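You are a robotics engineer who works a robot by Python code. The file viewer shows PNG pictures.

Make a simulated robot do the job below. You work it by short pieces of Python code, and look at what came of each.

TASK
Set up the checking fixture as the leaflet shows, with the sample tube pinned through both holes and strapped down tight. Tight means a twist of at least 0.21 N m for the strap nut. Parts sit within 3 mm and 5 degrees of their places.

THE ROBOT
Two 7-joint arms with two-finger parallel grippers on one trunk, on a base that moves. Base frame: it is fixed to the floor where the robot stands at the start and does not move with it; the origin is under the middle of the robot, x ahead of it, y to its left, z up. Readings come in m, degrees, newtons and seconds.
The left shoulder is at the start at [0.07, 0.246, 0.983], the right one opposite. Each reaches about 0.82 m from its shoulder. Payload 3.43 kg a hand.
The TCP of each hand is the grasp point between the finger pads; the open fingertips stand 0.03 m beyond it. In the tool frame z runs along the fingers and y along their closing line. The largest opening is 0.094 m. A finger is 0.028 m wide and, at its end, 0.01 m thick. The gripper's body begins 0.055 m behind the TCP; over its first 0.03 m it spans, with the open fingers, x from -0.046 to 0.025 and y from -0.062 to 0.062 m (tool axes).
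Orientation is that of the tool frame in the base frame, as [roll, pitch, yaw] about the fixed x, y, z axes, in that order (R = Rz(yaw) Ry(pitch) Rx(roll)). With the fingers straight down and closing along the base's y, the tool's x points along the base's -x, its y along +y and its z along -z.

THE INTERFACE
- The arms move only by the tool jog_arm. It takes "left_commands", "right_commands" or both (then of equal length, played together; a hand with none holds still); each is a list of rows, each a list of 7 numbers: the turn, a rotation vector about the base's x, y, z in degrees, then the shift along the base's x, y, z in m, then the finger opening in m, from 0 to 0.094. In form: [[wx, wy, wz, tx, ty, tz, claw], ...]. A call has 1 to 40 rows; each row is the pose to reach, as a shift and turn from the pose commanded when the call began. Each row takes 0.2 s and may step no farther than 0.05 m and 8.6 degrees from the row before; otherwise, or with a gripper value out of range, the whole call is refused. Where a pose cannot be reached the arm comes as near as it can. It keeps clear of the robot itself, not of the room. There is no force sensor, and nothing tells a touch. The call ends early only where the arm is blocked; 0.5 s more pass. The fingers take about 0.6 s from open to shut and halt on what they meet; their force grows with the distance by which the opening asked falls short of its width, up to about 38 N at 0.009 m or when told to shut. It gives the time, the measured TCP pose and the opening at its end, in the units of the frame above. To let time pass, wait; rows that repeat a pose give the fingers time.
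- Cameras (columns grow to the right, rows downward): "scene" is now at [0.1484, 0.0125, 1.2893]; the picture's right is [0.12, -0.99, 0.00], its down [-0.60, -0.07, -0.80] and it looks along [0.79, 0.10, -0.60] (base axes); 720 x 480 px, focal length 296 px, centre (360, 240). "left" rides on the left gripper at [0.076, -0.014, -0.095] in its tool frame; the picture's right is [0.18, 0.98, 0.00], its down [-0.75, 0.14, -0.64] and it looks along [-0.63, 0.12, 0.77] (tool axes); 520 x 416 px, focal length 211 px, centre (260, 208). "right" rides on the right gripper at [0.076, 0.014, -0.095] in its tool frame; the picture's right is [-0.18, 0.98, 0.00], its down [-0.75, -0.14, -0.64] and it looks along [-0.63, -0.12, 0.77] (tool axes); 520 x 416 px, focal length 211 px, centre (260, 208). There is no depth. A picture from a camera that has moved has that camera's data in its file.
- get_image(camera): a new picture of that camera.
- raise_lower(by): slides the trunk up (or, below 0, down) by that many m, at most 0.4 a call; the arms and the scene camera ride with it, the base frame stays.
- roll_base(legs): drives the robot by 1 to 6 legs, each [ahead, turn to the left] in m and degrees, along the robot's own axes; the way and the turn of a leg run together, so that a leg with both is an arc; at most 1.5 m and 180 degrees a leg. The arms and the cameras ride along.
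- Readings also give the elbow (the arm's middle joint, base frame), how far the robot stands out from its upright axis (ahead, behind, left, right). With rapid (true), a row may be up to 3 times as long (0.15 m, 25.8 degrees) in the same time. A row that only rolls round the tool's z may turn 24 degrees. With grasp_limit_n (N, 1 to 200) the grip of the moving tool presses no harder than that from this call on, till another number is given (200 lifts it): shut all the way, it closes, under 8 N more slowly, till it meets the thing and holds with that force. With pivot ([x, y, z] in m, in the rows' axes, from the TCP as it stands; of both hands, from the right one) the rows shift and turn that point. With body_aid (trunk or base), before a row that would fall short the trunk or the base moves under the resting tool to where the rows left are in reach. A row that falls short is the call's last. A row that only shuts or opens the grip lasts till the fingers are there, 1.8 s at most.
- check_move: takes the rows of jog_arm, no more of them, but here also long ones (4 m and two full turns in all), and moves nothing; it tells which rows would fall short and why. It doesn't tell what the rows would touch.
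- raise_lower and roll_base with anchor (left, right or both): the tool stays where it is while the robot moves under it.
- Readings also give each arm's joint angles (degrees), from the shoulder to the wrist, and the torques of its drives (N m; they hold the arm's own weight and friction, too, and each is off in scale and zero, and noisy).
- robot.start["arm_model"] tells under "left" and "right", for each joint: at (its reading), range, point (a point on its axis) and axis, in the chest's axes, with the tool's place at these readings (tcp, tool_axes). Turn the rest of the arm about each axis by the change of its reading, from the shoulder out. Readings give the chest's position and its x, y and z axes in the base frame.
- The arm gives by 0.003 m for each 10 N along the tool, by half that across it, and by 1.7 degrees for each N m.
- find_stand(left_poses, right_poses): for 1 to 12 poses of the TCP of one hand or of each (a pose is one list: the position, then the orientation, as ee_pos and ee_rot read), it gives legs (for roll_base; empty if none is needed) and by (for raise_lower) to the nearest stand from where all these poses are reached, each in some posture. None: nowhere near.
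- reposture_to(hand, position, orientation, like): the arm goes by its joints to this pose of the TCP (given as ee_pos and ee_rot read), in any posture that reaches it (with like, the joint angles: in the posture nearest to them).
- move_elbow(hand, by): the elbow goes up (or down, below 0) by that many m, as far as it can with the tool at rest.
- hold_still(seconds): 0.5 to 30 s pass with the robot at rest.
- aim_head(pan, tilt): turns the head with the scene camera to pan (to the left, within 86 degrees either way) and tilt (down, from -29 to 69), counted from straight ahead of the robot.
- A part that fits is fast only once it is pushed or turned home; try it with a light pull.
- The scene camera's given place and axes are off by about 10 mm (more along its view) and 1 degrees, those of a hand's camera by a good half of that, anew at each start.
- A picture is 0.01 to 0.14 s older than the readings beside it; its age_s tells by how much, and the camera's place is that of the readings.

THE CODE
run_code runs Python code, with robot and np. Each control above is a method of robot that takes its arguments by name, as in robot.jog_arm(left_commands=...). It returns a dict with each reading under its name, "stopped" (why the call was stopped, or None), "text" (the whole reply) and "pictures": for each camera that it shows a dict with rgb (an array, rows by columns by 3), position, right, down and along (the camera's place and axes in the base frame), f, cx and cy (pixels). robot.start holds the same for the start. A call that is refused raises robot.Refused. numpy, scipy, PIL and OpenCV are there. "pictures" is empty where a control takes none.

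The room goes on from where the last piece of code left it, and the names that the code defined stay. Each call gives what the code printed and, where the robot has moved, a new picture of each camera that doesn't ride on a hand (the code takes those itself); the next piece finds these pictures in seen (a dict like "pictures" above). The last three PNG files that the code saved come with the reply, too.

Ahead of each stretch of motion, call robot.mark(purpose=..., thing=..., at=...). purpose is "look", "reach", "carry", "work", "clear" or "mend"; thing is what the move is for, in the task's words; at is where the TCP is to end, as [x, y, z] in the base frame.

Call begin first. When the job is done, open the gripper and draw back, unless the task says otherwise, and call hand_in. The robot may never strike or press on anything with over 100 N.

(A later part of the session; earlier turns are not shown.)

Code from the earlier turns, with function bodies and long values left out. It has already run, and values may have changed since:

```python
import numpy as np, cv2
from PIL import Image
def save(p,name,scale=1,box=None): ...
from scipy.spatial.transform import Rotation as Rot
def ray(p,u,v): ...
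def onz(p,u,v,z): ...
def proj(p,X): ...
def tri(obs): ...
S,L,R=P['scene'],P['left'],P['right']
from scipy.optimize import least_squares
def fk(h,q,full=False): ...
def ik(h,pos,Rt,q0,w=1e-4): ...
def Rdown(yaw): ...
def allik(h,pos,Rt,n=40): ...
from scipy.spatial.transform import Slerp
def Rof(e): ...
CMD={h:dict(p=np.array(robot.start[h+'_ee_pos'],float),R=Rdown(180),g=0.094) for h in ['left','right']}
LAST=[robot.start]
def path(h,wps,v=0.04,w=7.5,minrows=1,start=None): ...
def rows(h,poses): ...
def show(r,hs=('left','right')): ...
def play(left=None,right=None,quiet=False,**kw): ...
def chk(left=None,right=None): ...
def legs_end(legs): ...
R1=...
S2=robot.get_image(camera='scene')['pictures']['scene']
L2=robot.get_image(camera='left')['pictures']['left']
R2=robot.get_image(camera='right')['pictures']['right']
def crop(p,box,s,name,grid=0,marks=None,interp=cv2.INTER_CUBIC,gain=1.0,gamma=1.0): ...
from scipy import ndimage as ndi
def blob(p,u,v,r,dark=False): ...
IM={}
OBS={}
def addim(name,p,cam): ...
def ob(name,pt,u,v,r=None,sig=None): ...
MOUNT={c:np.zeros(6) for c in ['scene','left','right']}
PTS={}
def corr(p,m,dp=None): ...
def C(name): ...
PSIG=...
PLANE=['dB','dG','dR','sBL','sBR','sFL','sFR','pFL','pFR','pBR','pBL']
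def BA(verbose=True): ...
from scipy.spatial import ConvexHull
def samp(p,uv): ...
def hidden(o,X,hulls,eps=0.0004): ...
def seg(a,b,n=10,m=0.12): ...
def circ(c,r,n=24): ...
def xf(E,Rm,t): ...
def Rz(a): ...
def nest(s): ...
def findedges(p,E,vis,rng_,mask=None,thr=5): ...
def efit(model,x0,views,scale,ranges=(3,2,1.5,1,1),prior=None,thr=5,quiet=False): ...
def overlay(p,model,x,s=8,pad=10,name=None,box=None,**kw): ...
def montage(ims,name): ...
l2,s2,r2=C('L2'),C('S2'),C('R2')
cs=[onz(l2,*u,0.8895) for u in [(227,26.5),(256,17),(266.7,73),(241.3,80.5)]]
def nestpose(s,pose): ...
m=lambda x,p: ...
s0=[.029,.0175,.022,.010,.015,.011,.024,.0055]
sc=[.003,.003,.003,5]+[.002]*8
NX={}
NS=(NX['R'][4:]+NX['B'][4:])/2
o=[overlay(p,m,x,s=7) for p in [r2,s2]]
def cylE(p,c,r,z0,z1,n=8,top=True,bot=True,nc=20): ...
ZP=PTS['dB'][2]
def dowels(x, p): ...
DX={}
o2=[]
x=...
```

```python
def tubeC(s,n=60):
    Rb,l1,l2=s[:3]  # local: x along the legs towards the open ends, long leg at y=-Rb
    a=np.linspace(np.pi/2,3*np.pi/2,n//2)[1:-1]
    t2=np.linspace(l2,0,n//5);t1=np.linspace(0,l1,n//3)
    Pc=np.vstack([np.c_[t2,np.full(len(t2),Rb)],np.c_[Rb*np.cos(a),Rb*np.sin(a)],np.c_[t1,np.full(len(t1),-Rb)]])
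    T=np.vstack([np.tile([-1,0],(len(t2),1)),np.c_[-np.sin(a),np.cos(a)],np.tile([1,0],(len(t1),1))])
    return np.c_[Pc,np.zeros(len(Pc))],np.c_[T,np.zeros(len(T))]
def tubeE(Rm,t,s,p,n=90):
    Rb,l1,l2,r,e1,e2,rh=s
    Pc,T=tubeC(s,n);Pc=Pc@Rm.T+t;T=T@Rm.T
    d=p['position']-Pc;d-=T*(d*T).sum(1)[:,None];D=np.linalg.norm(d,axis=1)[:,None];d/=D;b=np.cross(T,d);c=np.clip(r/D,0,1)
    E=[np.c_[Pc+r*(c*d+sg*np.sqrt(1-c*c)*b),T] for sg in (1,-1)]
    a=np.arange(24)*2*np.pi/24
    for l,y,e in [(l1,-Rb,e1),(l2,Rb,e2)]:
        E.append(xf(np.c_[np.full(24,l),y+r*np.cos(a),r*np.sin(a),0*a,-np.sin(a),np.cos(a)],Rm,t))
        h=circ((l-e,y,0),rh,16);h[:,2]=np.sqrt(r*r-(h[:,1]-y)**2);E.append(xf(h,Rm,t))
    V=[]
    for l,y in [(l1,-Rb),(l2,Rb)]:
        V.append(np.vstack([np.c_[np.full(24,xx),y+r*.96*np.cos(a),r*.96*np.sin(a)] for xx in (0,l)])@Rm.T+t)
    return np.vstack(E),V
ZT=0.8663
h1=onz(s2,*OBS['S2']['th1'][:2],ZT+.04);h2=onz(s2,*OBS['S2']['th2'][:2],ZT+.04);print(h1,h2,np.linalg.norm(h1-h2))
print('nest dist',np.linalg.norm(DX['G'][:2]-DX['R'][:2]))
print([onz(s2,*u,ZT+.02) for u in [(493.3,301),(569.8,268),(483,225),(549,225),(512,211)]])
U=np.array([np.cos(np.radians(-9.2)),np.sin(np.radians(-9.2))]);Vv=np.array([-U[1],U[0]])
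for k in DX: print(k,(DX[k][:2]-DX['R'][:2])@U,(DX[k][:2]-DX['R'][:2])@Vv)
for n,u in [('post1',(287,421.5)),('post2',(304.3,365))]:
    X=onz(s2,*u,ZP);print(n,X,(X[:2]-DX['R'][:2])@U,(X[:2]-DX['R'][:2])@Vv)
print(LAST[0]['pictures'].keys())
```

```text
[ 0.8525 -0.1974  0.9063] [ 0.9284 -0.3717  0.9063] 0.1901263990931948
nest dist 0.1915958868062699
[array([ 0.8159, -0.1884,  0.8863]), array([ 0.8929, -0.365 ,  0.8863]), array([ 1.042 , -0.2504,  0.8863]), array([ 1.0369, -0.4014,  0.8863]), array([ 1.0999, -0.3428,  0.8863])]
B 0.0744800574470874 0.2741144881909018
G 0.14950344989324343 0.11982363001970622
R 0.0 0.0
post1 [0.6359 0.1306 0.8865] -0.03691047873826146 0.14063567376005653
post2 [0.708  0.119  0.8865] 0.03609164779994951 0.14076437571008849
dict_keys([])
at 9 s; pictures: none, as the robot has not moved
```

```python
def tubem(x,p): return tubeE(Rz(x[2]),np.array([x[0],x[1],ZT+x[6]]),x[3:],p)
s1=C('S1')
a=np.radians(165);ex=np.array([np.cos(a),np.sin(a)]);ey=np.array([-ex[1],ex[0]])
c=h1[:2]-ex*0.2+ey*0.075
x0=np.r_[c,165,.075,.235,.115,.019,.035,.035,.005]
x,sd=efit(tubem,x0,[s2,s1],[.005,.005,3,.003,.01,.01,.002,.005,.005,.001],ranges=(5,4,3,2,1.5,1,1));TX=x;print(x[:3],x[3:]*1e3)
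montage([overlay(s2,tubem,x,s=6),overlay(s1,tubem,x,s=6)],'a.png')
def posts(x,p):
    # cx,cy,yaw,half,r,h,rs,hs,z0
    E=[];V=[]
    for s in (1,-1):
        c=x[:2]+s*x[3]*np.array([np.cos(np.radians(x[2])),np.sin(np.radians(x[2]))])
        e,v=cylE(p,c,x[4],x[8],x[8]+x[5],n=14,nc=24);E.append(e);V.append(v)
        e,v=cylE(p,c,x[6],x[8]+x[5],x[8]+x[7],n=6,nc=16,bot=False);E.append(e);V.append(v)
    return np.vstack(E),V
r0=C('R0')
print(tri([(s2,276,388.7),(s1,336,215.3)]),tri([(s2,297,330.3),(s1,347.7,197.5)]),tri([(s2,277.7,398.5),(s1,336,219.8)]))
x0=np.r_[.672,.1248,-9.2,.0365,.009,.062,.004,.082,ZP]
x,sd=efit(posts,x0,[s2,s1,r0],[.002,.002,1,.001,.001,.004,.001,.004,.0003],ranges=(3,2,1.5,1,1));PX=x;print(x[:3],x[3:]*1e3)
montage([overlay(s2,posts,x,s=7),overlay(s1,posts,x,s=10),overlay(r0,posts,x,s=10)],'b.png')
def pins(x,p):
    # x1,y1,x2,y2,rk,z0,z1,rs
    E=[];V=[]
    for c in (x[0:2],x[2:4]):
        e,v=cylE(p,c,x[4],x[5],x[6],n=10,nc=24);E.append(e);V.append(v)
        e,v=cylE(p,c,x[7],0.910,x[5],n=8,top=False,bot=False);E.append(e)
    return np.vstack(E),V
A=tri([(s2,86,244.3),(l2,311,202)])[0];B=tri([(s2,110,246.3),(l2,282,197.8)])[0];print(A,B)
x,sd=efit(pins,np.r_[A[:2],B[:2],.011,.925,A[2],.005],[s2,l2],[.002]*4+[.001,.004,.002,.001],ranges=(3,2,1.5,1,1));PINX=x;print(x)
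o=[overlay(s2,pins,x,s=7),overlay(l2,pins,x,s=7)]
def nutm(x,p):
    # cx,cy,r,z0,z1,rh
    e,v=cylE(p,x[:2],x[2],x[3],x[4],n=5,nc=36)
    return np.vstack([e,circ((x[0],x[1],x[4]),x[5],16)]),[v]
NUT={}
for k in ['n1','n2']:
    x,sd=efit(nutm,np.r_[PTS[k][:2],.015,.875,PTS[k][2],.004],[s2,l2],[.002,.002,.002,.004,.002,.001],ranges=(3,2,1.5,1,1));NUT[k]=x;print(k,x)
o+=[overlay(s2,nutm,x,s=10),overlay(l2,nutm,x,s=10)]
montage(o,'c.png')
```

```text
edges [234, 244] med px 0.16
[  1.0281  -0.3236 164.8914] [ 75.0369 239.9177 119.9822  18.5752  41.0661  41.0229   5.353 ]
(array([0.6377, 0.1296, 0.964 ]), [array([0.5, 0. ]), array([-0.2, -0.1])]) (array([0.7095, 0.1184, 0.9644]), [array([0.3, 0. ]), array([-0.1, -0. ])]) (array([0.6302, 0.1279, 0.9583]), [array([-0.1,  0. ]), array([0., 0.])])
edges [182, 175, 163] med px 0.20
[ 0.6728  0.124  -9.0854] [ 36.0399   7.84    61.7374   3.8464  79.2235 885.416 ]
[0.9102 0.5284 0.9529] [0.9031 0.4809 0.9529]
edges [136, 113] med px 0.10
[0.9113 0.5297 0.9035 0.4815 0.0105 0.9257 0.9519 0.0048]
edges [79, 82] med px 0.20
n1 [0.8534 0.4786 0.0148 0.8757 0.8858 0.0041]
edges [79, 80] med px 0.18
n2 [0.8374 0.396  0.0149 0.8768 0.887  0.0039]
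at 9 s; pictures: a.png, b.png, c.png
```

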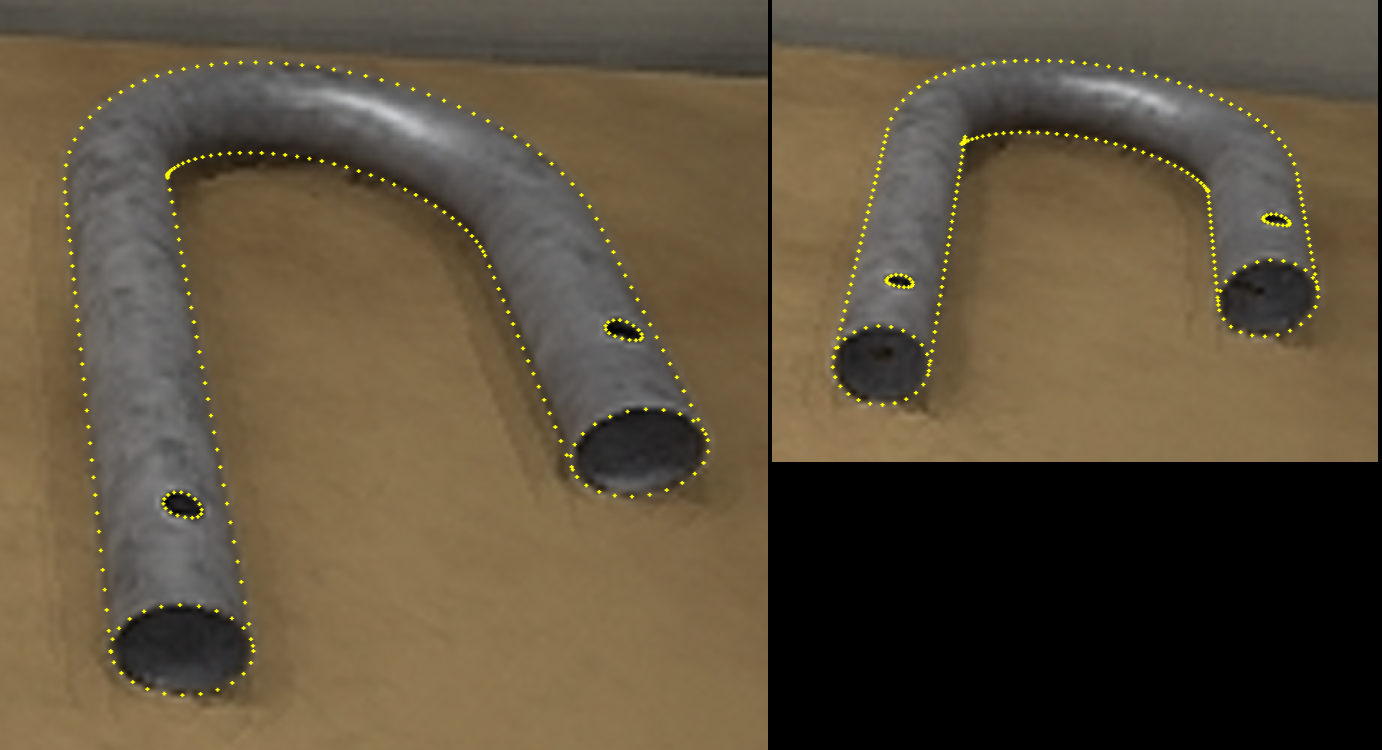

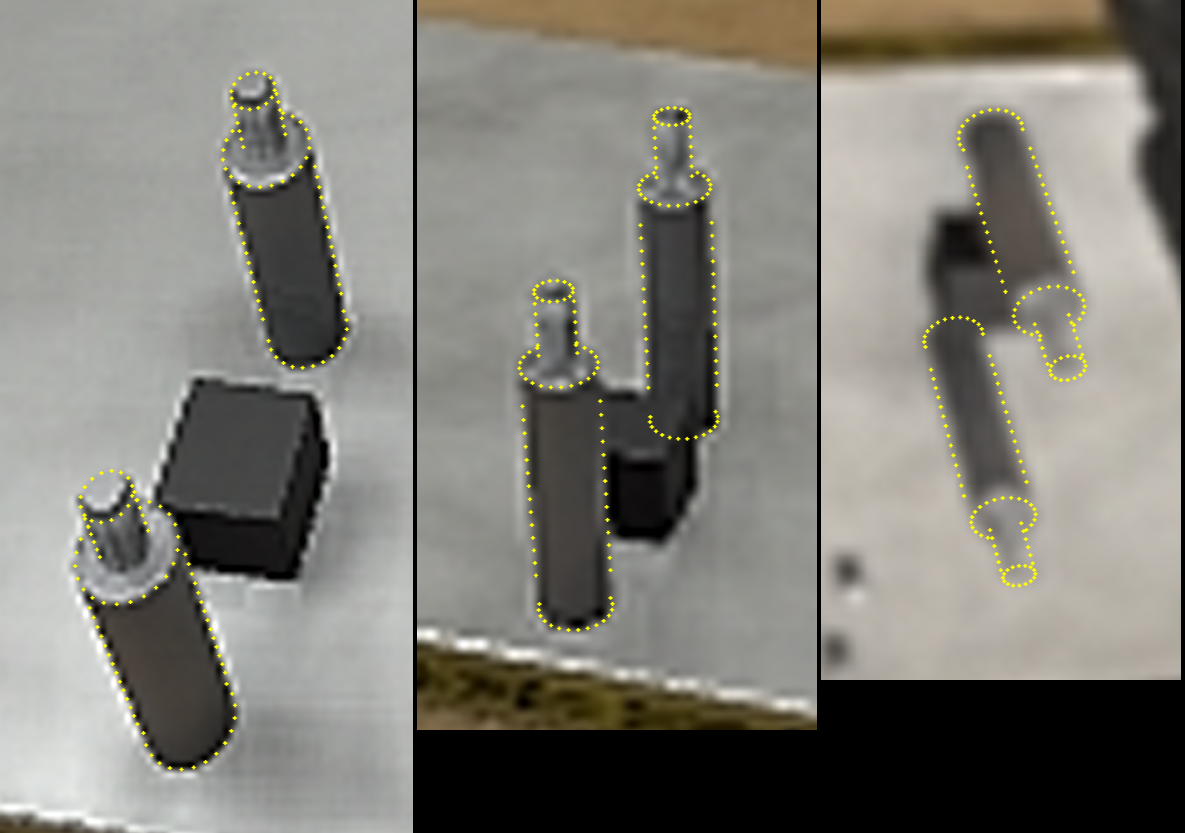

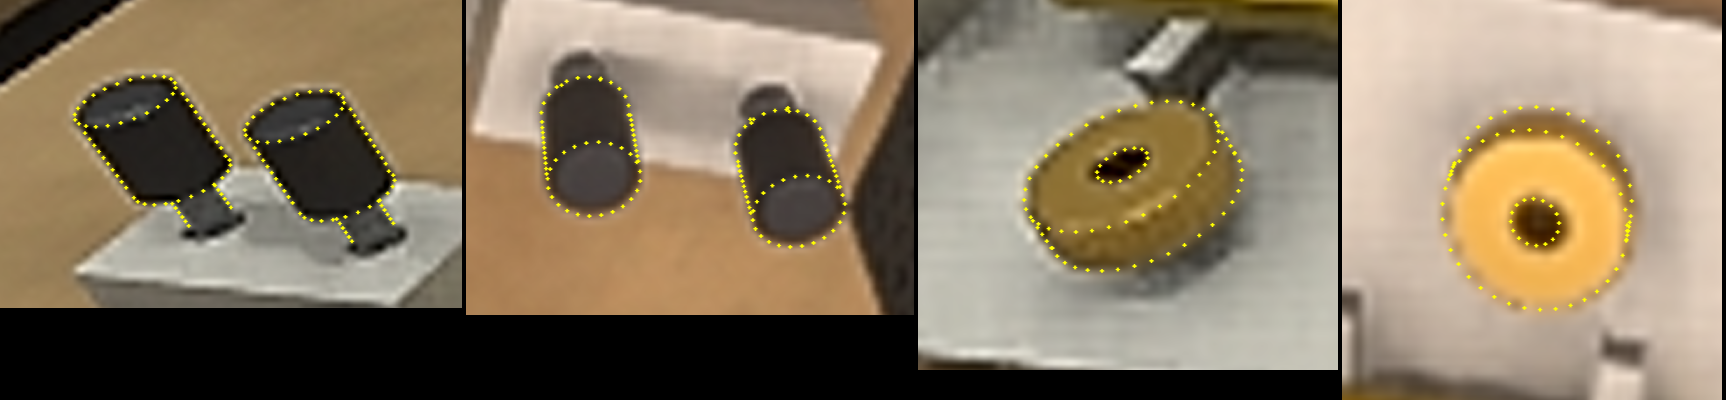

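```python
r=LAST[0]
CH=np.array(r['chest position']);CA=np.array(r['chest axes']).T
Q={h:np.array(r[h+'_joint angles']) for h in ['left','right']}
KL=[('bluepick',(.760,.488,.902),173.7),('blueplace',(.767,.2445,.923),261),('redpick',(.722,.425,.902),196),('redplace',(.65,-.014,.923),171),('pin',(.911,.53,.965),171),('pinG',(.8166,.08,1.04),171),('pinR',(.65,-.014,1.04),171),('strap',(.885,.38,.905),261),('strapP',(.673,.124,.98),171),('nut',(.853,.478,.903),171),('stud1',(.637,.13,.985),171),('stud2',(.708,.118,.985),171)]
KR=[('gpick',(.673,-.2455,.902),-22),('gplace',(.8166,.08,.923),-9),('tube',(1.0207,-.2439,.903),-15),('tubeup',(1.0,-.24,1.02),-15),('tubehover',(.677,.155,1.03),81),('tubeP',(.677,.155,.945),81),('stud1',(.637,.13,.985),0)]
def ikc(h,pos,Rt,q0,ch):
    pc=CA.T@(np.array(pos)-ch);Rc=CA.T@Rt
    p0,R0=fk(h,q0);sl=Slerp([0,1],Rot.from_matrix([R0,Rc]));q=q0
    for t in (.33,.66,1): q,e=ik(h,p0+(pc-p0)*t,sl(t).as_matrix(),q)
    return q,e
for fw,up in [(0,0),(0,.13),(.08,.13)]:
    ch=CH+CA[:,0]*fw+[0,0,up];print('--',fw,up)
    for h,K in [('left',KL),('right',KR)]:
        for n,pos,yaw in K:
            q,e=ikc(h,pos,Rdown(yaw),Q[h],ch);print(h,n,q.round(0),round(e,3),(ch+CA@fk(h,q,True)[2][3]).round(2))
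e=[onz(r2,u,v,ZT) for u,v in [(20,228),(100,222),(300,206.5)]];print(e,[(x-CH)@CA[:,0] for x in e])
```

```text
-- 0 0
left bluepick [160.  -2. -47. 112.  38. -67. -35.] 0.0 [0.55 0.28 1.25]
left blueplace [170. -23. -15. 117.  50. -76.  85.] 0.015 [0.49 0.17 1.24]
left redpick [163. -18. -46. 126.  48. -68. -16.] 0.0 [0.52 0.2  1.25]
left redplace [170.  -2.  47. 114.  12. -68.  70.] 0.0 [0.5  0.24 1.26]
left pin [141.  13. -43.  62.  47. -96. -16.] 0.0 [0.63 0.34 1.18]
left pinG [ 169.  -23.    1.   85.   54. -101.   34.] 0.0 [0.49 0.16 1.24]
left pinR [170.   7.  54. 101.  16. -94.  84.] 0.0 [0.5  0.28 1.27]
left strap [139. -17. -46.  92.  66. -84.  66.] 0.0 [0.62 0.19 1.18]
left strapP [170.  33.  45. 124.  -5. -90.  82.] 0.0 [0.52 0.42 1.23]
left nut [148.   2. -42.  92.  43. -75. -27.] 0.0 [0.61 0.29 1.22]
left stud1 [170.  39.  52. 130.  -4. -94.  91.] 0.0 [0.52 0.44 1.21]
left stud2 [170.  26.  40. 118.  -2. -88.  74.] 0.0 [0.52 0.39 1.24]
right gpick [139.  65.  57. 126.  78. 109.  33.] 0.0 [ 0.42 -0.47  1.08]
right gplace [119.  -5.  75.  66.  90. 105.  33.] 0.0 [ 0.61 -0.19  1.11]
right tube [102.   0.  65.  11.  80. 110. -20.] 0.036 [ 0.64 -0.22  1.03]
right tubeup [113.   0.  62.  11.  78. 123. -27.] 0.043 [ 0.63 -0.22  1.08]
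right tubehover [136.  -9.  86.  74.  99. 113. -45.] 0.0 [ 0.56 -0.16  1.18]
right tubeP [127.  -8.  84.  84.  97. 101. -33.] 0.0 [ 0.59 -0.17  1.15]
right stud1 [136.  -1.  85.  93. 104. 101.  49.] 0.0 [ 0.56 -0.2   1.19]
-- 0 0.13
left bluepick [147.   8. -42. 115.  39. -44. -47.] 0.0 [0.61 0.32 1.34]
left blueplace [157. -23. -11. 126.  53. -48.  68.] 0.0 [0.54 0.16 1.35]
left redpick [149.  -5. -39. 129.  52. -42. -33.] 0.0 [0.6  0.25 1.35]
left redplace [152.  -7.  47. 119. -14. -46.  77.] 0.0 [0.58 0.21 1.35]
left pin [132.  14. -40.  72.  44. -75. -28.] 0.0 [0.66 0.34 1.28]
left pinG [164. -23.   7.  99.  43. -74.  23.] 0.0 [0.52 0.15 1.36]
left pinR [170.  -4.  47. 115.  12. -66.  67.] 0.0 [0.49 0.24 1.39]
left strap [127. -14. -41.  96.  69. -66.  55.] 0.0 [0.66 0.2  1.27]
left strapP [170.  12.  30. 135.  -9. -52.  58.] 0.0 [0.51 0.32 1.39]
left nut [136.   7. -37.  96.  44. -55. -38.] 0.0 [0.65 0.31 1.3 ]
left stud1 [170.  22.  35. 141. -18. -56.  73.] 0.0 [0.52 0.37 1.38]
left stud2 [170.   3.  24. 128.   4. -52.  44.] 0.0 [0.51 0.28 1.39]
right gpick [124.  66.  50. 130.  69.  90.  45.] 0.0 [ 0.44 -0.47  1.17]
right gplace [105.  -4.  71.  72.  84.  92.  44.] 0.0 [ 0.64 -0.2   1.18]
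right tube [ 91.  -0.  62.  11.  88.  96. -13.] 0.029 [ 0.65 -0.22  1.1 ]
right tubeup [101.  -0.  63.  11.  81. 113. -21.] 0.019 [ 0.64 -0.22  1.16]
right tubehover [123.  -8.  82.  88.  95.  96. -29.] 0.0 [ 0.6  -0.17  1.26]
right tubeP [114. -10.  76.  91.  89.  87. -21.] 0.0 [ 0.62 -0.17  1.22]
right stud1 [121.  -3.  80. 102.  94.  87.  64.] 0.0 [ 0.61 -0.19  1.26]
-- 0.08 0.13
left bluepick [157.  10. -49. 128.  30. -36. -55.] 0.0 [0.65 0.33 1.36]
left blueplace [169. -23.  -7. 143.  54. -42.  61.] 0.0 [0.57 0.15 1.37]
left redpick [158.  -2. -46. 142.  47. -33. -44.] 0.0 [0.64 0.26 1.37]
left redplace [154.  -3.  58. 130. -23. -44.  95.] 0.0 [0.64 0.21 1.36]
left pin [143.  12. -44.  92.  39. -65. -38.] 0.0 [0.7  0.33 1.32]
left pinG [170.   3.  26. 117.  10. -65.  48.] 0.0 [0.59 0.26 1.39]
left pinR [160.  11.  66. 126.  -8. -69.  98.] 0.0 [0.63 0.29 1.38]
left strap [134. -18. -41. 114.  71. -59.  41.] 0.0 [0.71 0.17 1.29]
left strapP [170.  22.  40. 144. -14. -59.  77.] 0.018 [0.59 0.35 1.38]
left nut [146.   8. -41. 112.  38. -46. -48.] 0.0 [0.7  0.31 1.33]
left stud1 [170.  21.  46. 144.  -8. -65.  82.] 0.039 [0.59 0.35 1.38]
left stud2 [170.  24.  37. 143. -19. -57.  75.] 0.0 [0.6  0.36 1.38]
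right gpick [122.  78.  53. 144.  60.  99.  46.] 0.008 [ 0.47 -0.5   1.14]
right gplace [109.  -0.  73.  91.  84.  88.  60.] 0.0 [ 0.71 -0.23  1.2 ]
right tube [100.  19.  64.  52.  83.  94.   6.] 0.0 [ 0.7  -0.33  1.15]
right tubeup [113.  22.  64.  58.  83. 107.   3.] 0.0 [ 0.68 -0.34  1.21]
right tubehover [127.  -9.  86.  98.  99.  91. -15.] 0.0 [ 0.67 -0.18  1.28]
right tubeP [118. -12.  80. 102.  91.  83.  -7.] 0.0 [ 0.69 -0.16  1.24]
right stud1 [127.  -7.  84. 111.  99.  81.  77.] 0.0 [ 0.67 -0.19  1.28]
[array([0.5815, 0.138 , 0.8663]), array([ 0.5559, -0.0181,  0.8663]), array([ 0.4974, -0.382 ,  0.8663])] [np.float64(0.24112838169207002), np.float64(0.2400461002757884), np.float64(0.23866883209441678)]
at 9 s; pictures: none, as the robot has not moved
```

```python
def nominal(h):
    s=1 if h=='left' else -1;a=np.radians(10.63);t=np.radians(40)
    right=np.array([s*np.sin(a),np.cos(a),0]);al=np.array([-np.sin(t)*np.cos(a),s*np.sin(t)*np.sin(a),np.cos(t)])
    return np.array([.076,-s*.0142,-.095]),np.array([right,np.cross(al,right),al]).T
def tool_from(p,h):
    t,B=nominal(h);Bw=np.array([p['right'],p['down'],p['along']]).T;u,_,vt=np.linalg.svd(Bw@B.T);Rt=u@vt
    return p['position']-Rt@t,Rt
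def eul(Rm): return Rot.from_matrix(Rm).as_euler('xyz',degrees=True)
for p,h in [(L,'left'),(L2,'left'),(R,'right'),(R1,'right'),(R2,'right')]:
    a,b=tool_from(p,h);print(h,a,eul(b))
def snap(name,cam):
    p=robot.get_image(camera=cam)['pictures'][cam];addim(name,p,cam);return p
def sync(r):
    LAST[0]=r
    for h in ['left','right']:
        a,b=tool_from(robot.get_image(camera=h)['pictures'][h],h)
        print(h,'cam',a,eul(b),'read',r[h+'_ee_pos'],r[h+'_ee_rot'],r[h+'_joint angles'])
        CMD[h]['p']=a;CMD[h]['R']=b
robot.mark(purpose='reach',thing='blue and green nests',at=[0.78,0.443,1.12])
r=robot.raise_lower(by=0.13,anchor='both');print(r['stopped'],r['chest position'])
r=robot.aim_head(pan=10,tilt=55)
sync(r)
for n,c in [('S3','scene'),('L3','left'),('R3','right')]: snap(n,c)
```

```text
left [0.3891 0.4543 1.1198] [179.9923   0.0405 179.9772]
left [0.7786 0.4417 1.1202] [179.9985  -0.0772 171.0604]
right [0.3563 0.0342 1.1872] [179.8648  -0.0449 179.97  ]
right [ 0.4004 -0.3402  1.0585] [179.9401  -0.2216   5.0037]
right [ 0.6655 -0.3458  1.0583] [179.8771   0.0102  -3.767 ]
None [0.3234, 0.0528, 1.1119]
left cam [0.7797 0.4414 1.1199] [179.9653  -0.0704 170.9281] read [0.7807, 0.4435, 1.1196] [-180.0, 0.0, 171.0] [165.4, -9.4, -44.1, 104.5, 42.5, -85.5, -23.1]
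right cam [ 0.6651 -0.3456  1.0585] [179.8703  -0.0428  -3.7777] read [0.6671, -0.345, 1.0601] [180.0, 0.0, -3.7] [152.4, 77.1, 47.1, 119.2, 65.6, 125.0, -10.0]
at 13 s; pictures: scene
```

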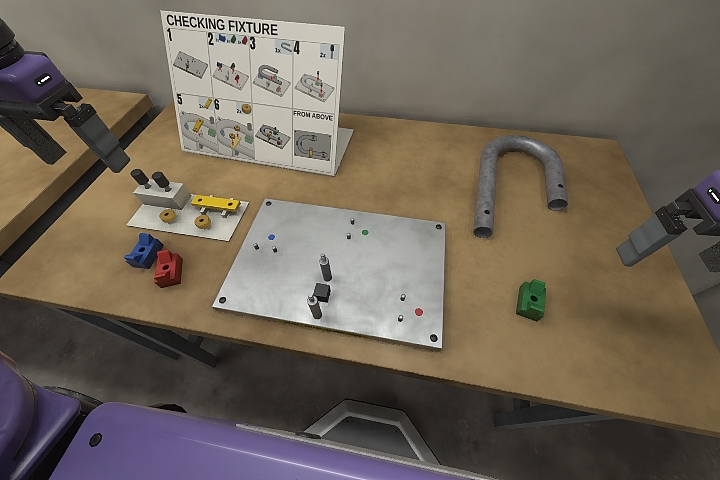

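```python
def box(x0,x1,y0,y1,z0,z1): return np.array([(x,y,z) for x in (x0,x1) for y in (y0,y1) for z in (z0,z1)])
def gripocc(pos,Rt,g,own=False,m=0.002):
    B=[box(-.046-m,.025+m,-.064-m,.064+m,-.09 if own else -.2,-.055+m)]
    for s in (1,-1):
        B.append(box(-.014-m,.014+m,s*(g/2-0.0005),s*(g/2+.011+m),-.055,.03+m))
        B.append(box(-.015-m,.015+m,s*(g/2-0.0005),s*(g/2+.017+m),-.055,.004))
    if not own: B+= [box(.02,.1,-.04,.04,-.14,-.075),box(-.05,.05,-.05,.05,-.3,-.1)]
    return [b@Rt.T+pos for b in B]
def snap(name,cam):
    p=robot.get_image(camera=cam)['pictures'][cam];addim(name,p,cam);r=LAST[0]
    IM[name]['g']=r[cam+'_grip_width'] if cam!='scene' else None
    IM[name]['cmd']={h:dict(CMD[h]) for h in CMD};IM[name]['read']={h:(np.array(r[h+'_ee_pos']),Rof(r[h+'_ee_rot'])) for h in CMD}
    IM[name]['occ']=sum([gripocc(*(tool_from(p,h) if h==cam else (np.array(r[h+'_ee_pos']),Rof(r[h+'_ee_rot']))),r[h+'_grip_width'],h==cam) for h in CMD],[])
    return p
# landmark models: kind, radius, height
LM={**{k:('c',.0075) for k in ['dB','dG','dR']},**{k:('c',.0065) for k in ['sBL','sBR','sFL','sFR']},
    'n1':('c',.004),'n2':('c',.004),'st1':('c',.0045),'st2':('c',.0045),'hB':('c',.0058),'hR':('c',.0058),'hG':('c',.0058)}
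for k in DX:
    x=DX[k]
    for s,nm in [(1,'a'),(-1,'b')]:
        PTS['w'+k+nm]=np.r_[x[:2]+s*.019*np.array([np.cos(np.radians(x[2])),np.sin(np.radians(x[2]))]),ZP];LM['w'+k+nm]=('d',.0039,.0125);PLANE.append('w'+k+nm)
for s,nm in [(1,'P2'),(-1,'P1')]:
    PTS[nm]=np.r_[PX[:2]+s*PX[3]*U,ZP+.0613];LM[nm]=('p',)
ACTIVE=set(LM)
def lmmodel(k):
    kind=LM[k];X=PTS[k]
    def mdl(x,p):
        c=np.r_[X[:2]+x[:2],X[2]]
        if kind[0]=='c': return circ(c,kind[1]+x[2],32),[]
        if kind[0]=='d':
            e,v=cylE(p,c,kind[1]+x[2],c[2],c[2]+kind[2]*.8,n=8,nc=24,top=False);return e,[v]
        e,v=cylE(p,c,.0079+x[2],c[2]-.03,c[2],n=12,nc=24,bot=False);e2,v2=cylE(p,c,.0039+x[2],c[2],c[2]+.014,n=6,top=False,bot=False)
        return np.vstack([e,e2]),[v,v2]
    return mdl
def track(name,keys=None,rg=2.5,save=None):
    p=C(name);out=[];o=[]
    for k in sorted(keys or ACTIVE):
        X=PTS[k];d=X-p['position'];z=d@p['along']
        if z<0.03: continue
        uv=proj(p,X);H_,W_=p['rgb'].shape[:2];ppm=p['f']/z
        mdl=lmmodel(k);E,V=mdl(np.zeros(3),p);e=proj(p,E[:,:3])
        if e.min()<2 or e[:,0].max()>W_-2 or e[:,1].max()>H_-2 or ppm<(330 if LM[k][0]=='c' else 430): continue
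        oc=p.get('occ',[])
        if oc and hidden(p['position'],E[:,:3],[ConvexHull(v).equations for v in oc]).mean()>0.1: continue
        best=None
        for sx,sy in ([(0,0)] if rg<=1.5 else [(0,0),(1,0),(-1,0),(0,1),(0,-1)]):
            x0=np.array([sx*rg/ppm,sy*rg/ppm,0])
            x,sd=efit(mdl,x0,[p],[.01,.01,.0004],ranges=(rg,1.5,1),quiet=True,thr=8)
            E,V=mdl(x,p);vis=~hidden(p['position'],E[:,:3],[ConvexHull(v).equations for v in V])
            ok,uv2,n,w=findedges(p,E,vis,1,None,8);res=((proj(p,E[:,:3])-uv2)*n).sum(1)
            q=(ok&(abs(res)<0.5)).sum()/vis.sum()
            if best is None or q>best[0]+.03: best=(q,x)
            if q>0.9: break
        q,x=best
        if q<0.6: out.append('(%s %.1f)'%(k,q));OBS[name].pop(k,None);continue
        u=proj(p,X+np.r_[x[:2],0]);OBS[name][k]=(u[0],u[1],0.15 if LM[k][0]=='c' else 0.25)
        out.append('%s%s'%(k,np.round(u-uv,1).tolist()))
        if save: 
            c=u.astype(int);rr=int(max(10,ppm*.014));o.append(cv2.resize(overlay(p,mdl,x,s=8,box=(c[0]-rr,c[1]-rr,c[0]+rr,c[1]+rr)),(200,200)))
    print(name,' '.join(out))
    if save and o:
        o+=[np.zeros_like(o[0])]*(-len(o)%7);Image.fromarray(np.vstack([np.hstack(o[i:i+7]) for i in range(0,len(o),7)])).save(save)
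for n,c in [('S3','scene'),('L3','left'),('R3','right')]: snap(n,c)
IM['L2']['occ']=IM['L3']['occ'];IM['R2']['occ']=IM['R3']['occ']
for n in ['S2','S3','L2','L3','R2','R3']: track(n,save=n+'.png' if n[1]=='3' else None)
BA(False)
```

```text
S2 P1[0.0, 0.0] P2[0.0, 0.3] dB[0.0, -0.0] dG[-0.1, -0.0] dR[-0.0, -0.1] hB[-0.1, 0.0] hG[0.1, 0.0] hR[0.0, -0.1] n1[-0.0, 0.1] n2[0.1, 0.0] sBL[0.1, 0.1] sBR[0.0, 0.1] sFL[0.1, -0.0] sFR[-0.1, -0.1] st1[0.2, -0.0] st2[0.0, -0.0] wBa[0.0, -0.0] wBb[-0.1, -0.2] wGa[0.0, -0.2] wGb[0.1, 0.1] wRa[0.0, -0.1] wRb[0.1, -0.2]
S3 P1[-0.1, -1.2] P2[-0.0, -0.8] dB[-0.0, -0.9] dG[-0.2, -1.0] dR[-0.2, -1.2] hB[0.3, -1.1] hG[-0.1, -0.9] hR[-0.0, -1.0] n1[0.1, -0.8] n2[0.0, -0.8] sBL[-0.0, -0.8] sBR[-0.1, -0.8] sFL[0.0, -1.1] sFR[-0.2, -1.3] st1[-0.1, -0.8] st2[-0.3, -0.8] wBa[-0.1, -1.1] wBb[-0.1, -1.1] wGa[-0.1, -0.8] wGb[0.2, -1.2] wRa[0.0, -1.1] wRb[-0.0, -1.5]
L2 dB[0.1, 0.1] hB[-0.0, 0.1] hR[0.1, -0.0] n1[0.0, 0.1] n2[-0.1, 0.1] st1[-0.1, -0.0] st2[0.0, 0.0] wBa[-0.2, 0.1] wBb[-0.1, 0.1] wGa[-0.2, 0.1] wGb[-0.4, 0.1]
L3 dB[0.1, 0.6] hB[-0.6, 1.4] hR[-0.2, 1.2] n1[-0.6, 0.8] n2[-0.4, 0.7] st1[-0.5, 0.5] st2[-0.3, 0.4] wBa[-0.1, 0.7] wBb[0.1, 0.7] wGa[-0.1, 0.2] wGb[-0.2, 0.3]
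R2 dR[0.0, -0.1] hG[0.0, 0.0] sFR[-0.1, -0.1] wRa[-0.3, 0.1] wRb[-0.2, 0.1]
R3 dR[0.1, -0.1] hG[-0.0, 0.2] sFR[-0.0, -0.1] wRa[-0.2, 0.1] wRb[-0.2, 0.2]
scene [-0.7  5.  16.9] [-0.49 -0.74  0.08] sd [1.7 2.2 2. ] [0.15 0.16 0.13]
left [ 0.3  0.8 -0.6] [-0.24  0.18 -0.19] sd [2.2 2.3 2.3] [0.29 0.16 0.14]
right [ 4.7 -2.1 -1.1] [0.62 0.23 0.48] sd [1.6 2.1 2.2] [0.2  0.19 0.2 ]
S1 rms 0.07 [ 0.  -0.2  0.1] [ 0.01 -0.    0.01] {}
S2 rms 0.08 [-0.2 -0.3  0. ] [ 0.01  0.   -0.02] {}
R0 rms 0.06 [ 0. -0.  0.] [ 0.01  0.01 -0.01] {}
L2 rms 0.09 [-0.2  0.2  0.4] [-0.05 -0.03  0.05] {}
R2 rms 0.05 [-0.  0.  0.] [ 0.   -0.    0.01] {}
S3 rms 0.08 [ 0.1  0.6 -0. ] [-0.02 -0.    0.01] {}
L3 rms 0.04 [ 0.2 -0.2 -0.4] [ 0.04  0.04 -0.05] {}
R3 rms 0.05 [ 0. -0. -0.] [ 0.   -0.    0.01] {}
at 13 s; pictures: S3.png, L3.png, R3.png
```

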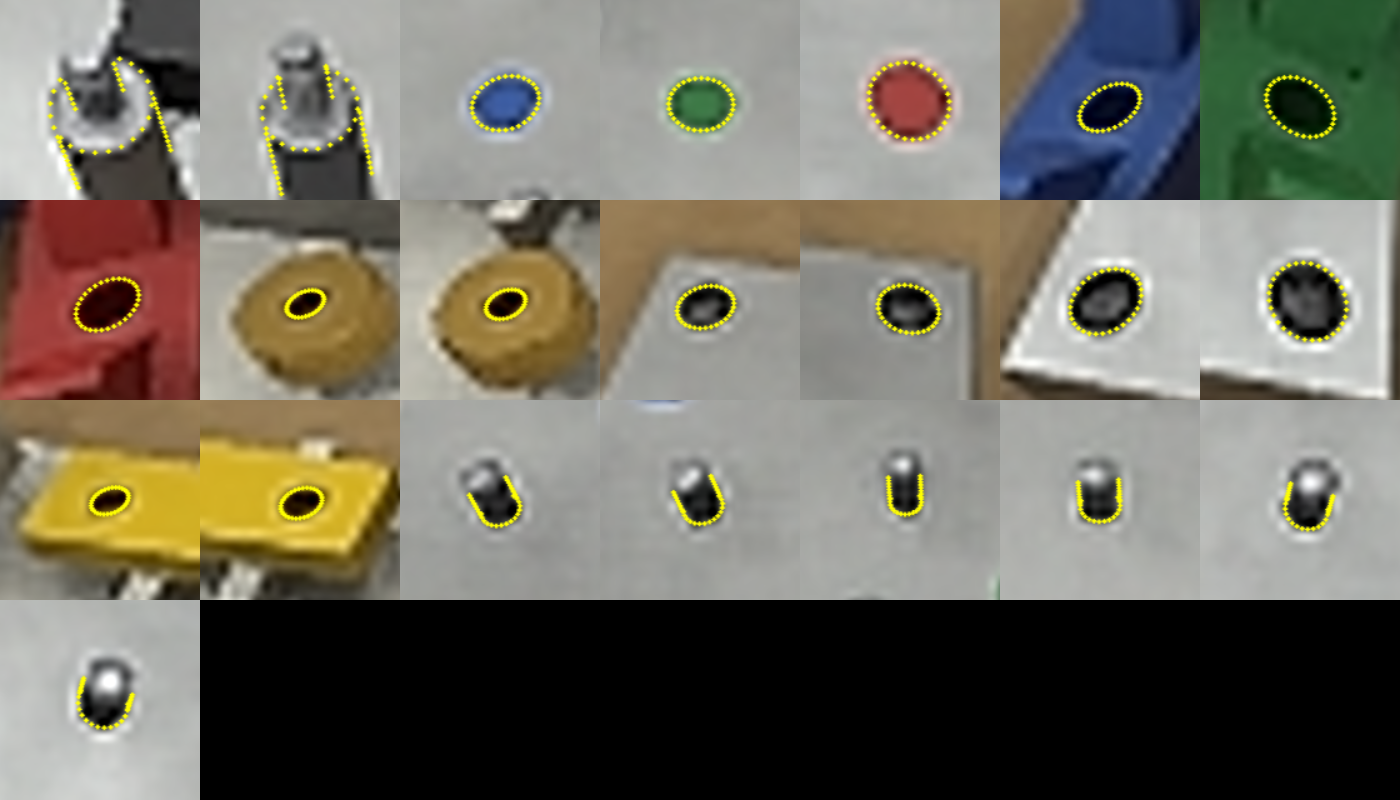

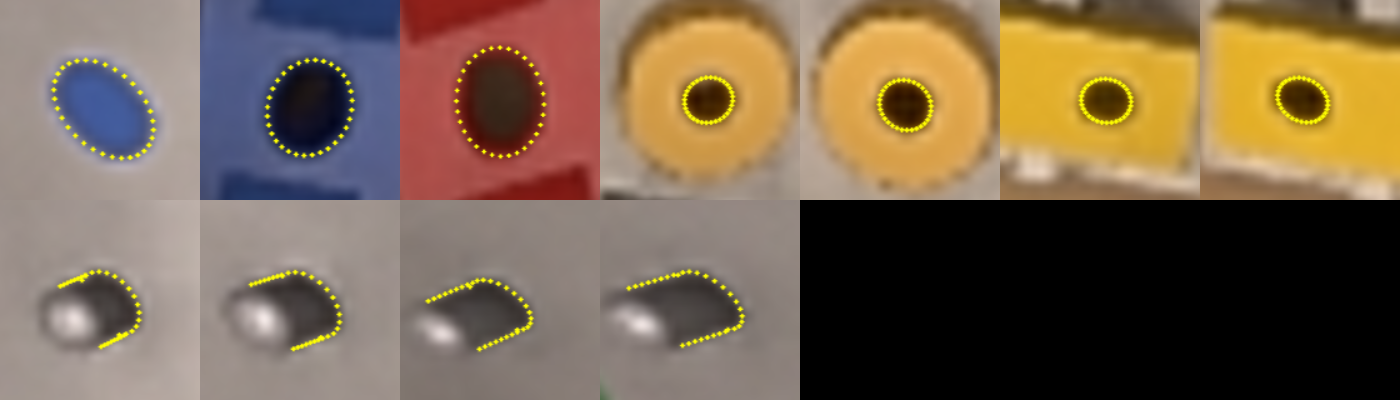

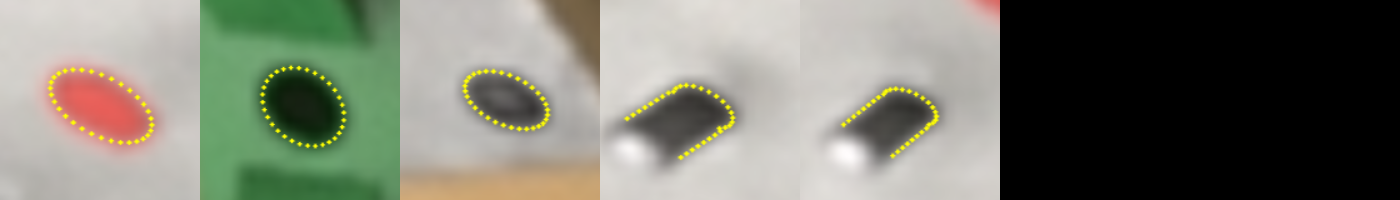

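```python
for h in ['left','right']: PSIG[h]=np.array([.0007]*3+[np.radians(.1)]*3)
for h in CMD:
    CMD[h]['p']=(CMD[h]['p']+np.array(LAST[0][h+'_ee_pos']))/2
CMD['left']['R']=Rdown(171.0);CMD['right']['R']=Rdown(-3.8)
print(PTS['hB'],PTS['hG'],PTS['dB'])
pl=path('left',[(np.r_[PTS['hB'][:2],0.96],Rdown(173.7),0.052)],v=0.03)
pr=path('right',[(np.r_[PTS['hG'][:2],0.96],Rdown(-22),0.055)],v=0.028)
chk(pl,pr)
robot.mark(purpose='reach',thing='blue and green nests',at=[0.760,0.488,0.902])
r=play(pl,pr)
for n,c in [('L4','left'),('R4','right')]:
    p=snap(n,c);print(tool_from(p,c)[0]-CMD[c]['p']);track(n,rg=4);save(p,n+'.png',2)
```

```text
[0.7612 0.4889 0.8877] [ 0.6729 -0.2455  0.8868] [0.7978 0.2401 0.8841]
6 rows: every row is in reach
t 15.1 stopped None chest [0.3233, 0.0526, 1.1123]
left [0.7623, 0.4904, 0.9612] [-179.9, 0.3, 173.6] g 0.0521 err [1.1 1.5 1.2] [-0.1 -0.3 -0.1] 
  q [153.5, 3.1, -44.9, 114.3, 37.3, -54.3, -41.8] tq [7.84, -4.62, -2.81, -4.71, -0.02, 0.03, -0.01]
right [0.6741, -0.2437, 0.9597] [-179.7, 0.1, -21.9] g 0.0547 err [ 1.2  1.8 -0.3] [ 0.3 -0.   0.1] 
  q [132.3, 66.0, 52.1, 129.2, 74.0, 97.6, 40.0] tq [11.33, -4.68, 7.73, -2.84, 0.1, 0.03, -0.12]
[-0.0001  0.0005  0.0007]
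L4 hB[1.0, -0.2] hR[0.5, 0.5] n1[0.2, -0.4]
[ 0.001   0.0004 -0.0006]
R4 hG[-1.7, -1.8] wRa[-1.6, -0.6]
at 15 s; pictures: scene, L4.png, R4.png
```

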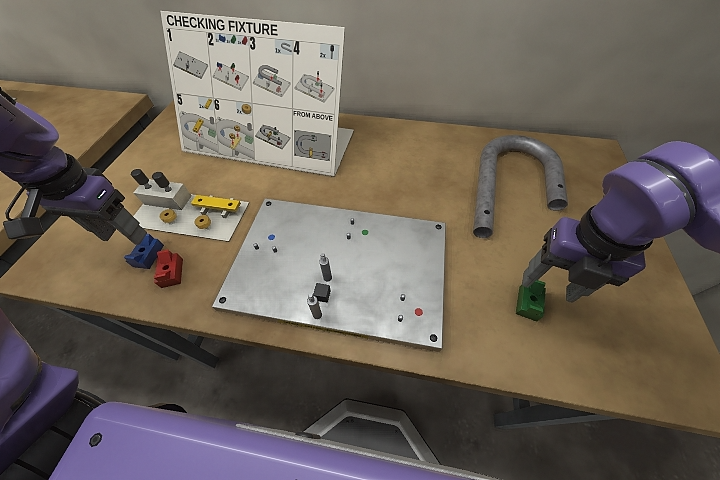

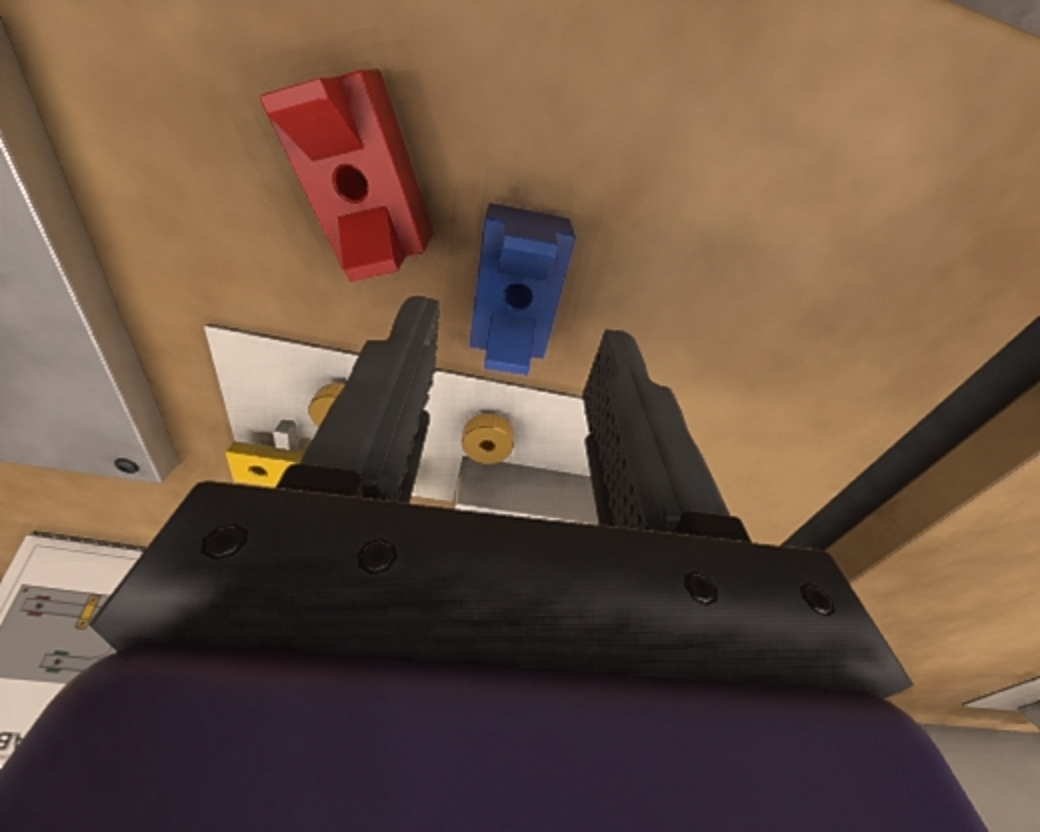

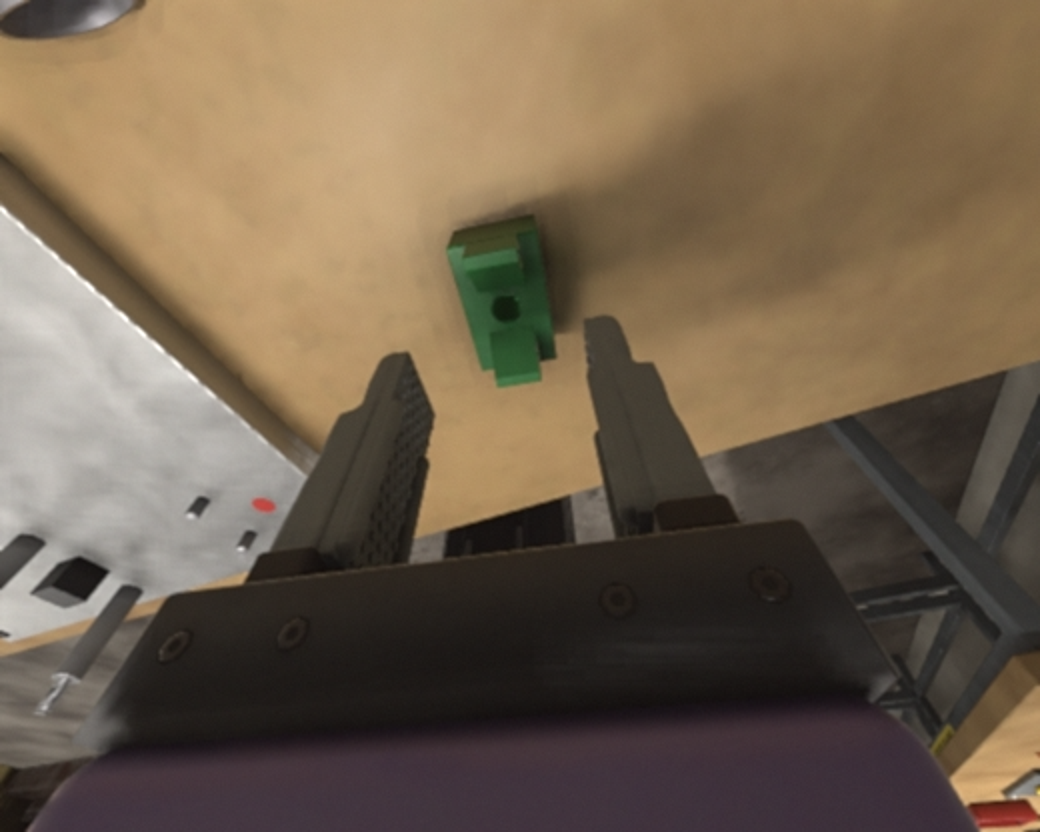

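```python
def camtool(h,p=None):
    t,B=nominal(h);q=dict(p or {});q.update(position=t,right=B[:,0],down=B[:,1],along=B[:,2],f=210.8,cx=260.,cy=208.)
    q=corr(q,MOUNT[h])
    if p is not None and p.get('g') is not None: q['occ']=gripocc(np.zeros(3),np.eye(3),p['g'],True,m=0.0005)
    return q
def T_(name): return camtool(IM[name]['cam'],IM[name])
ob('L4','sBL',63,232.7,8,0.3);ob('R4','dR',132,252.5,7.5,0.3)
ob('L4','trFR',102.5,162.3)
BA(['hB','hG','dB','hR'])
def fingerlines(p,g):
    out=[]
    for s in (1,-1):
        out.append(proj(p,np.array([(-.014,s*g/2,-.03),(-.014,s*g/2,.03),(.014,s*g/2,.03),(.014,s*g/2,-.03)])))
        out.append((proj(p,np.array([(.014,s*g/2,.03),(.014,s*(g/2+.01),.03),(.014,s*(g/2+.01),0)])),(0,255,0)))
    return out
o=[]
for n in ['L3','L4','R3','R4']:
    p=T_(n);o.append(crop(p,(130,135,390,280),5,None,10,fingerlines(p,IM[n]['g']),gamma=0.6))
Image.fromarray(np.vstack(o[:2])).save('a.png');Image.fromarray(np.vstack(o[2:])).save('b.png')
for n,k in [('L4','B'),('R4','G')]:
    def mt(x,p):
        E,V=nest(NS);Rm=Rz(x[3])@np.diag([1,-1,-1]);t=x[:3];return xf(E,Rm,t),[v@Rm.T+t for v in V]
    x,sd=efit(mt,[0,0,.096,0],[T_(n)],[.005,.005,.005,5],ranges=(4,3,2,1.5,1,1));print(k,x[:3]*1e3,x[3],sd)
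```

```text
scene [-1.8  4.8 17.1] [-0.49 -0.64  0.11] sd [1.6 2.1 2. ] [0.14 0.15 0.13]
left [0.6 1.5 0.1] [-0.29  0.19 -0.09] sd [1.9 2.  2.2] [0.19 0.16 0.14]
right [ 5.8 -1.8 -1.2] [0.69 0.16 0.55] sd [1.5 1.9 2. ] [0.19 0.19 0.18]
S1 rms 0.07 [-0.1 -0.   0. ] [-0.   -0.01  0.02] {}
S2 rms 0.10 [-0.  -0.3  0.1] [ 0.01  0.01 -0.04] {}
R0 rms 0.05 [-0.   0.1 -0.1] [-0.01  0.01 -0.01] {}
L2 rms 0.08 [-0.2  0.3  0.6] [-0.03 -0.04  0.04] {}
R2 rms 0.05 [-0.2 -0.2 -0.1] [ 0.02 -0.01 -0.  ] {}
S3 rms 0.09 [ 0.1  0.4 -0.1] [-0.02 -0.    0.02] {}
L3 rms 0.05 [ 0.4 -0.1 -0.4] [ 0.05  0.03 -0.08] {}
R3 rms 0.05 [-0.1 -0.3 -0.3] [ 0.03 -0.02 -0.01] {}
L4 rms 0.14 [-0.2 -0.1 -0.1] [-0.04  0.02  0.03] {}
R4 rms 0.08 [0.5 0.4 0.5] [-0.    0.04  0.06] {}
dB [0.7989 0.2405 0.8833] [1.4 1.4 2.4]
hB [0.7628 0.49   0.8863] [1.8 1.9 2.4]
hR [0.7243 0.4264 0.8868] [1.6 1.7 2.4]
hG [ 0.6733 -0.2459  0.886 ] [0.8 1.  2.4]
edges [184] med px 0.24
B [-0.8287  0.2695 96.6029] -0.26041834108142653 [0.0001 0.0001 0.0003 0.1403]
edges [201] med px 0.20
G [ 1.9717  1.3753 93.918 ] -0.1285995020585275 [0.0001 0.0001 0.0004 0.1632]
at 15 s; pictures: a.png, b.png
```

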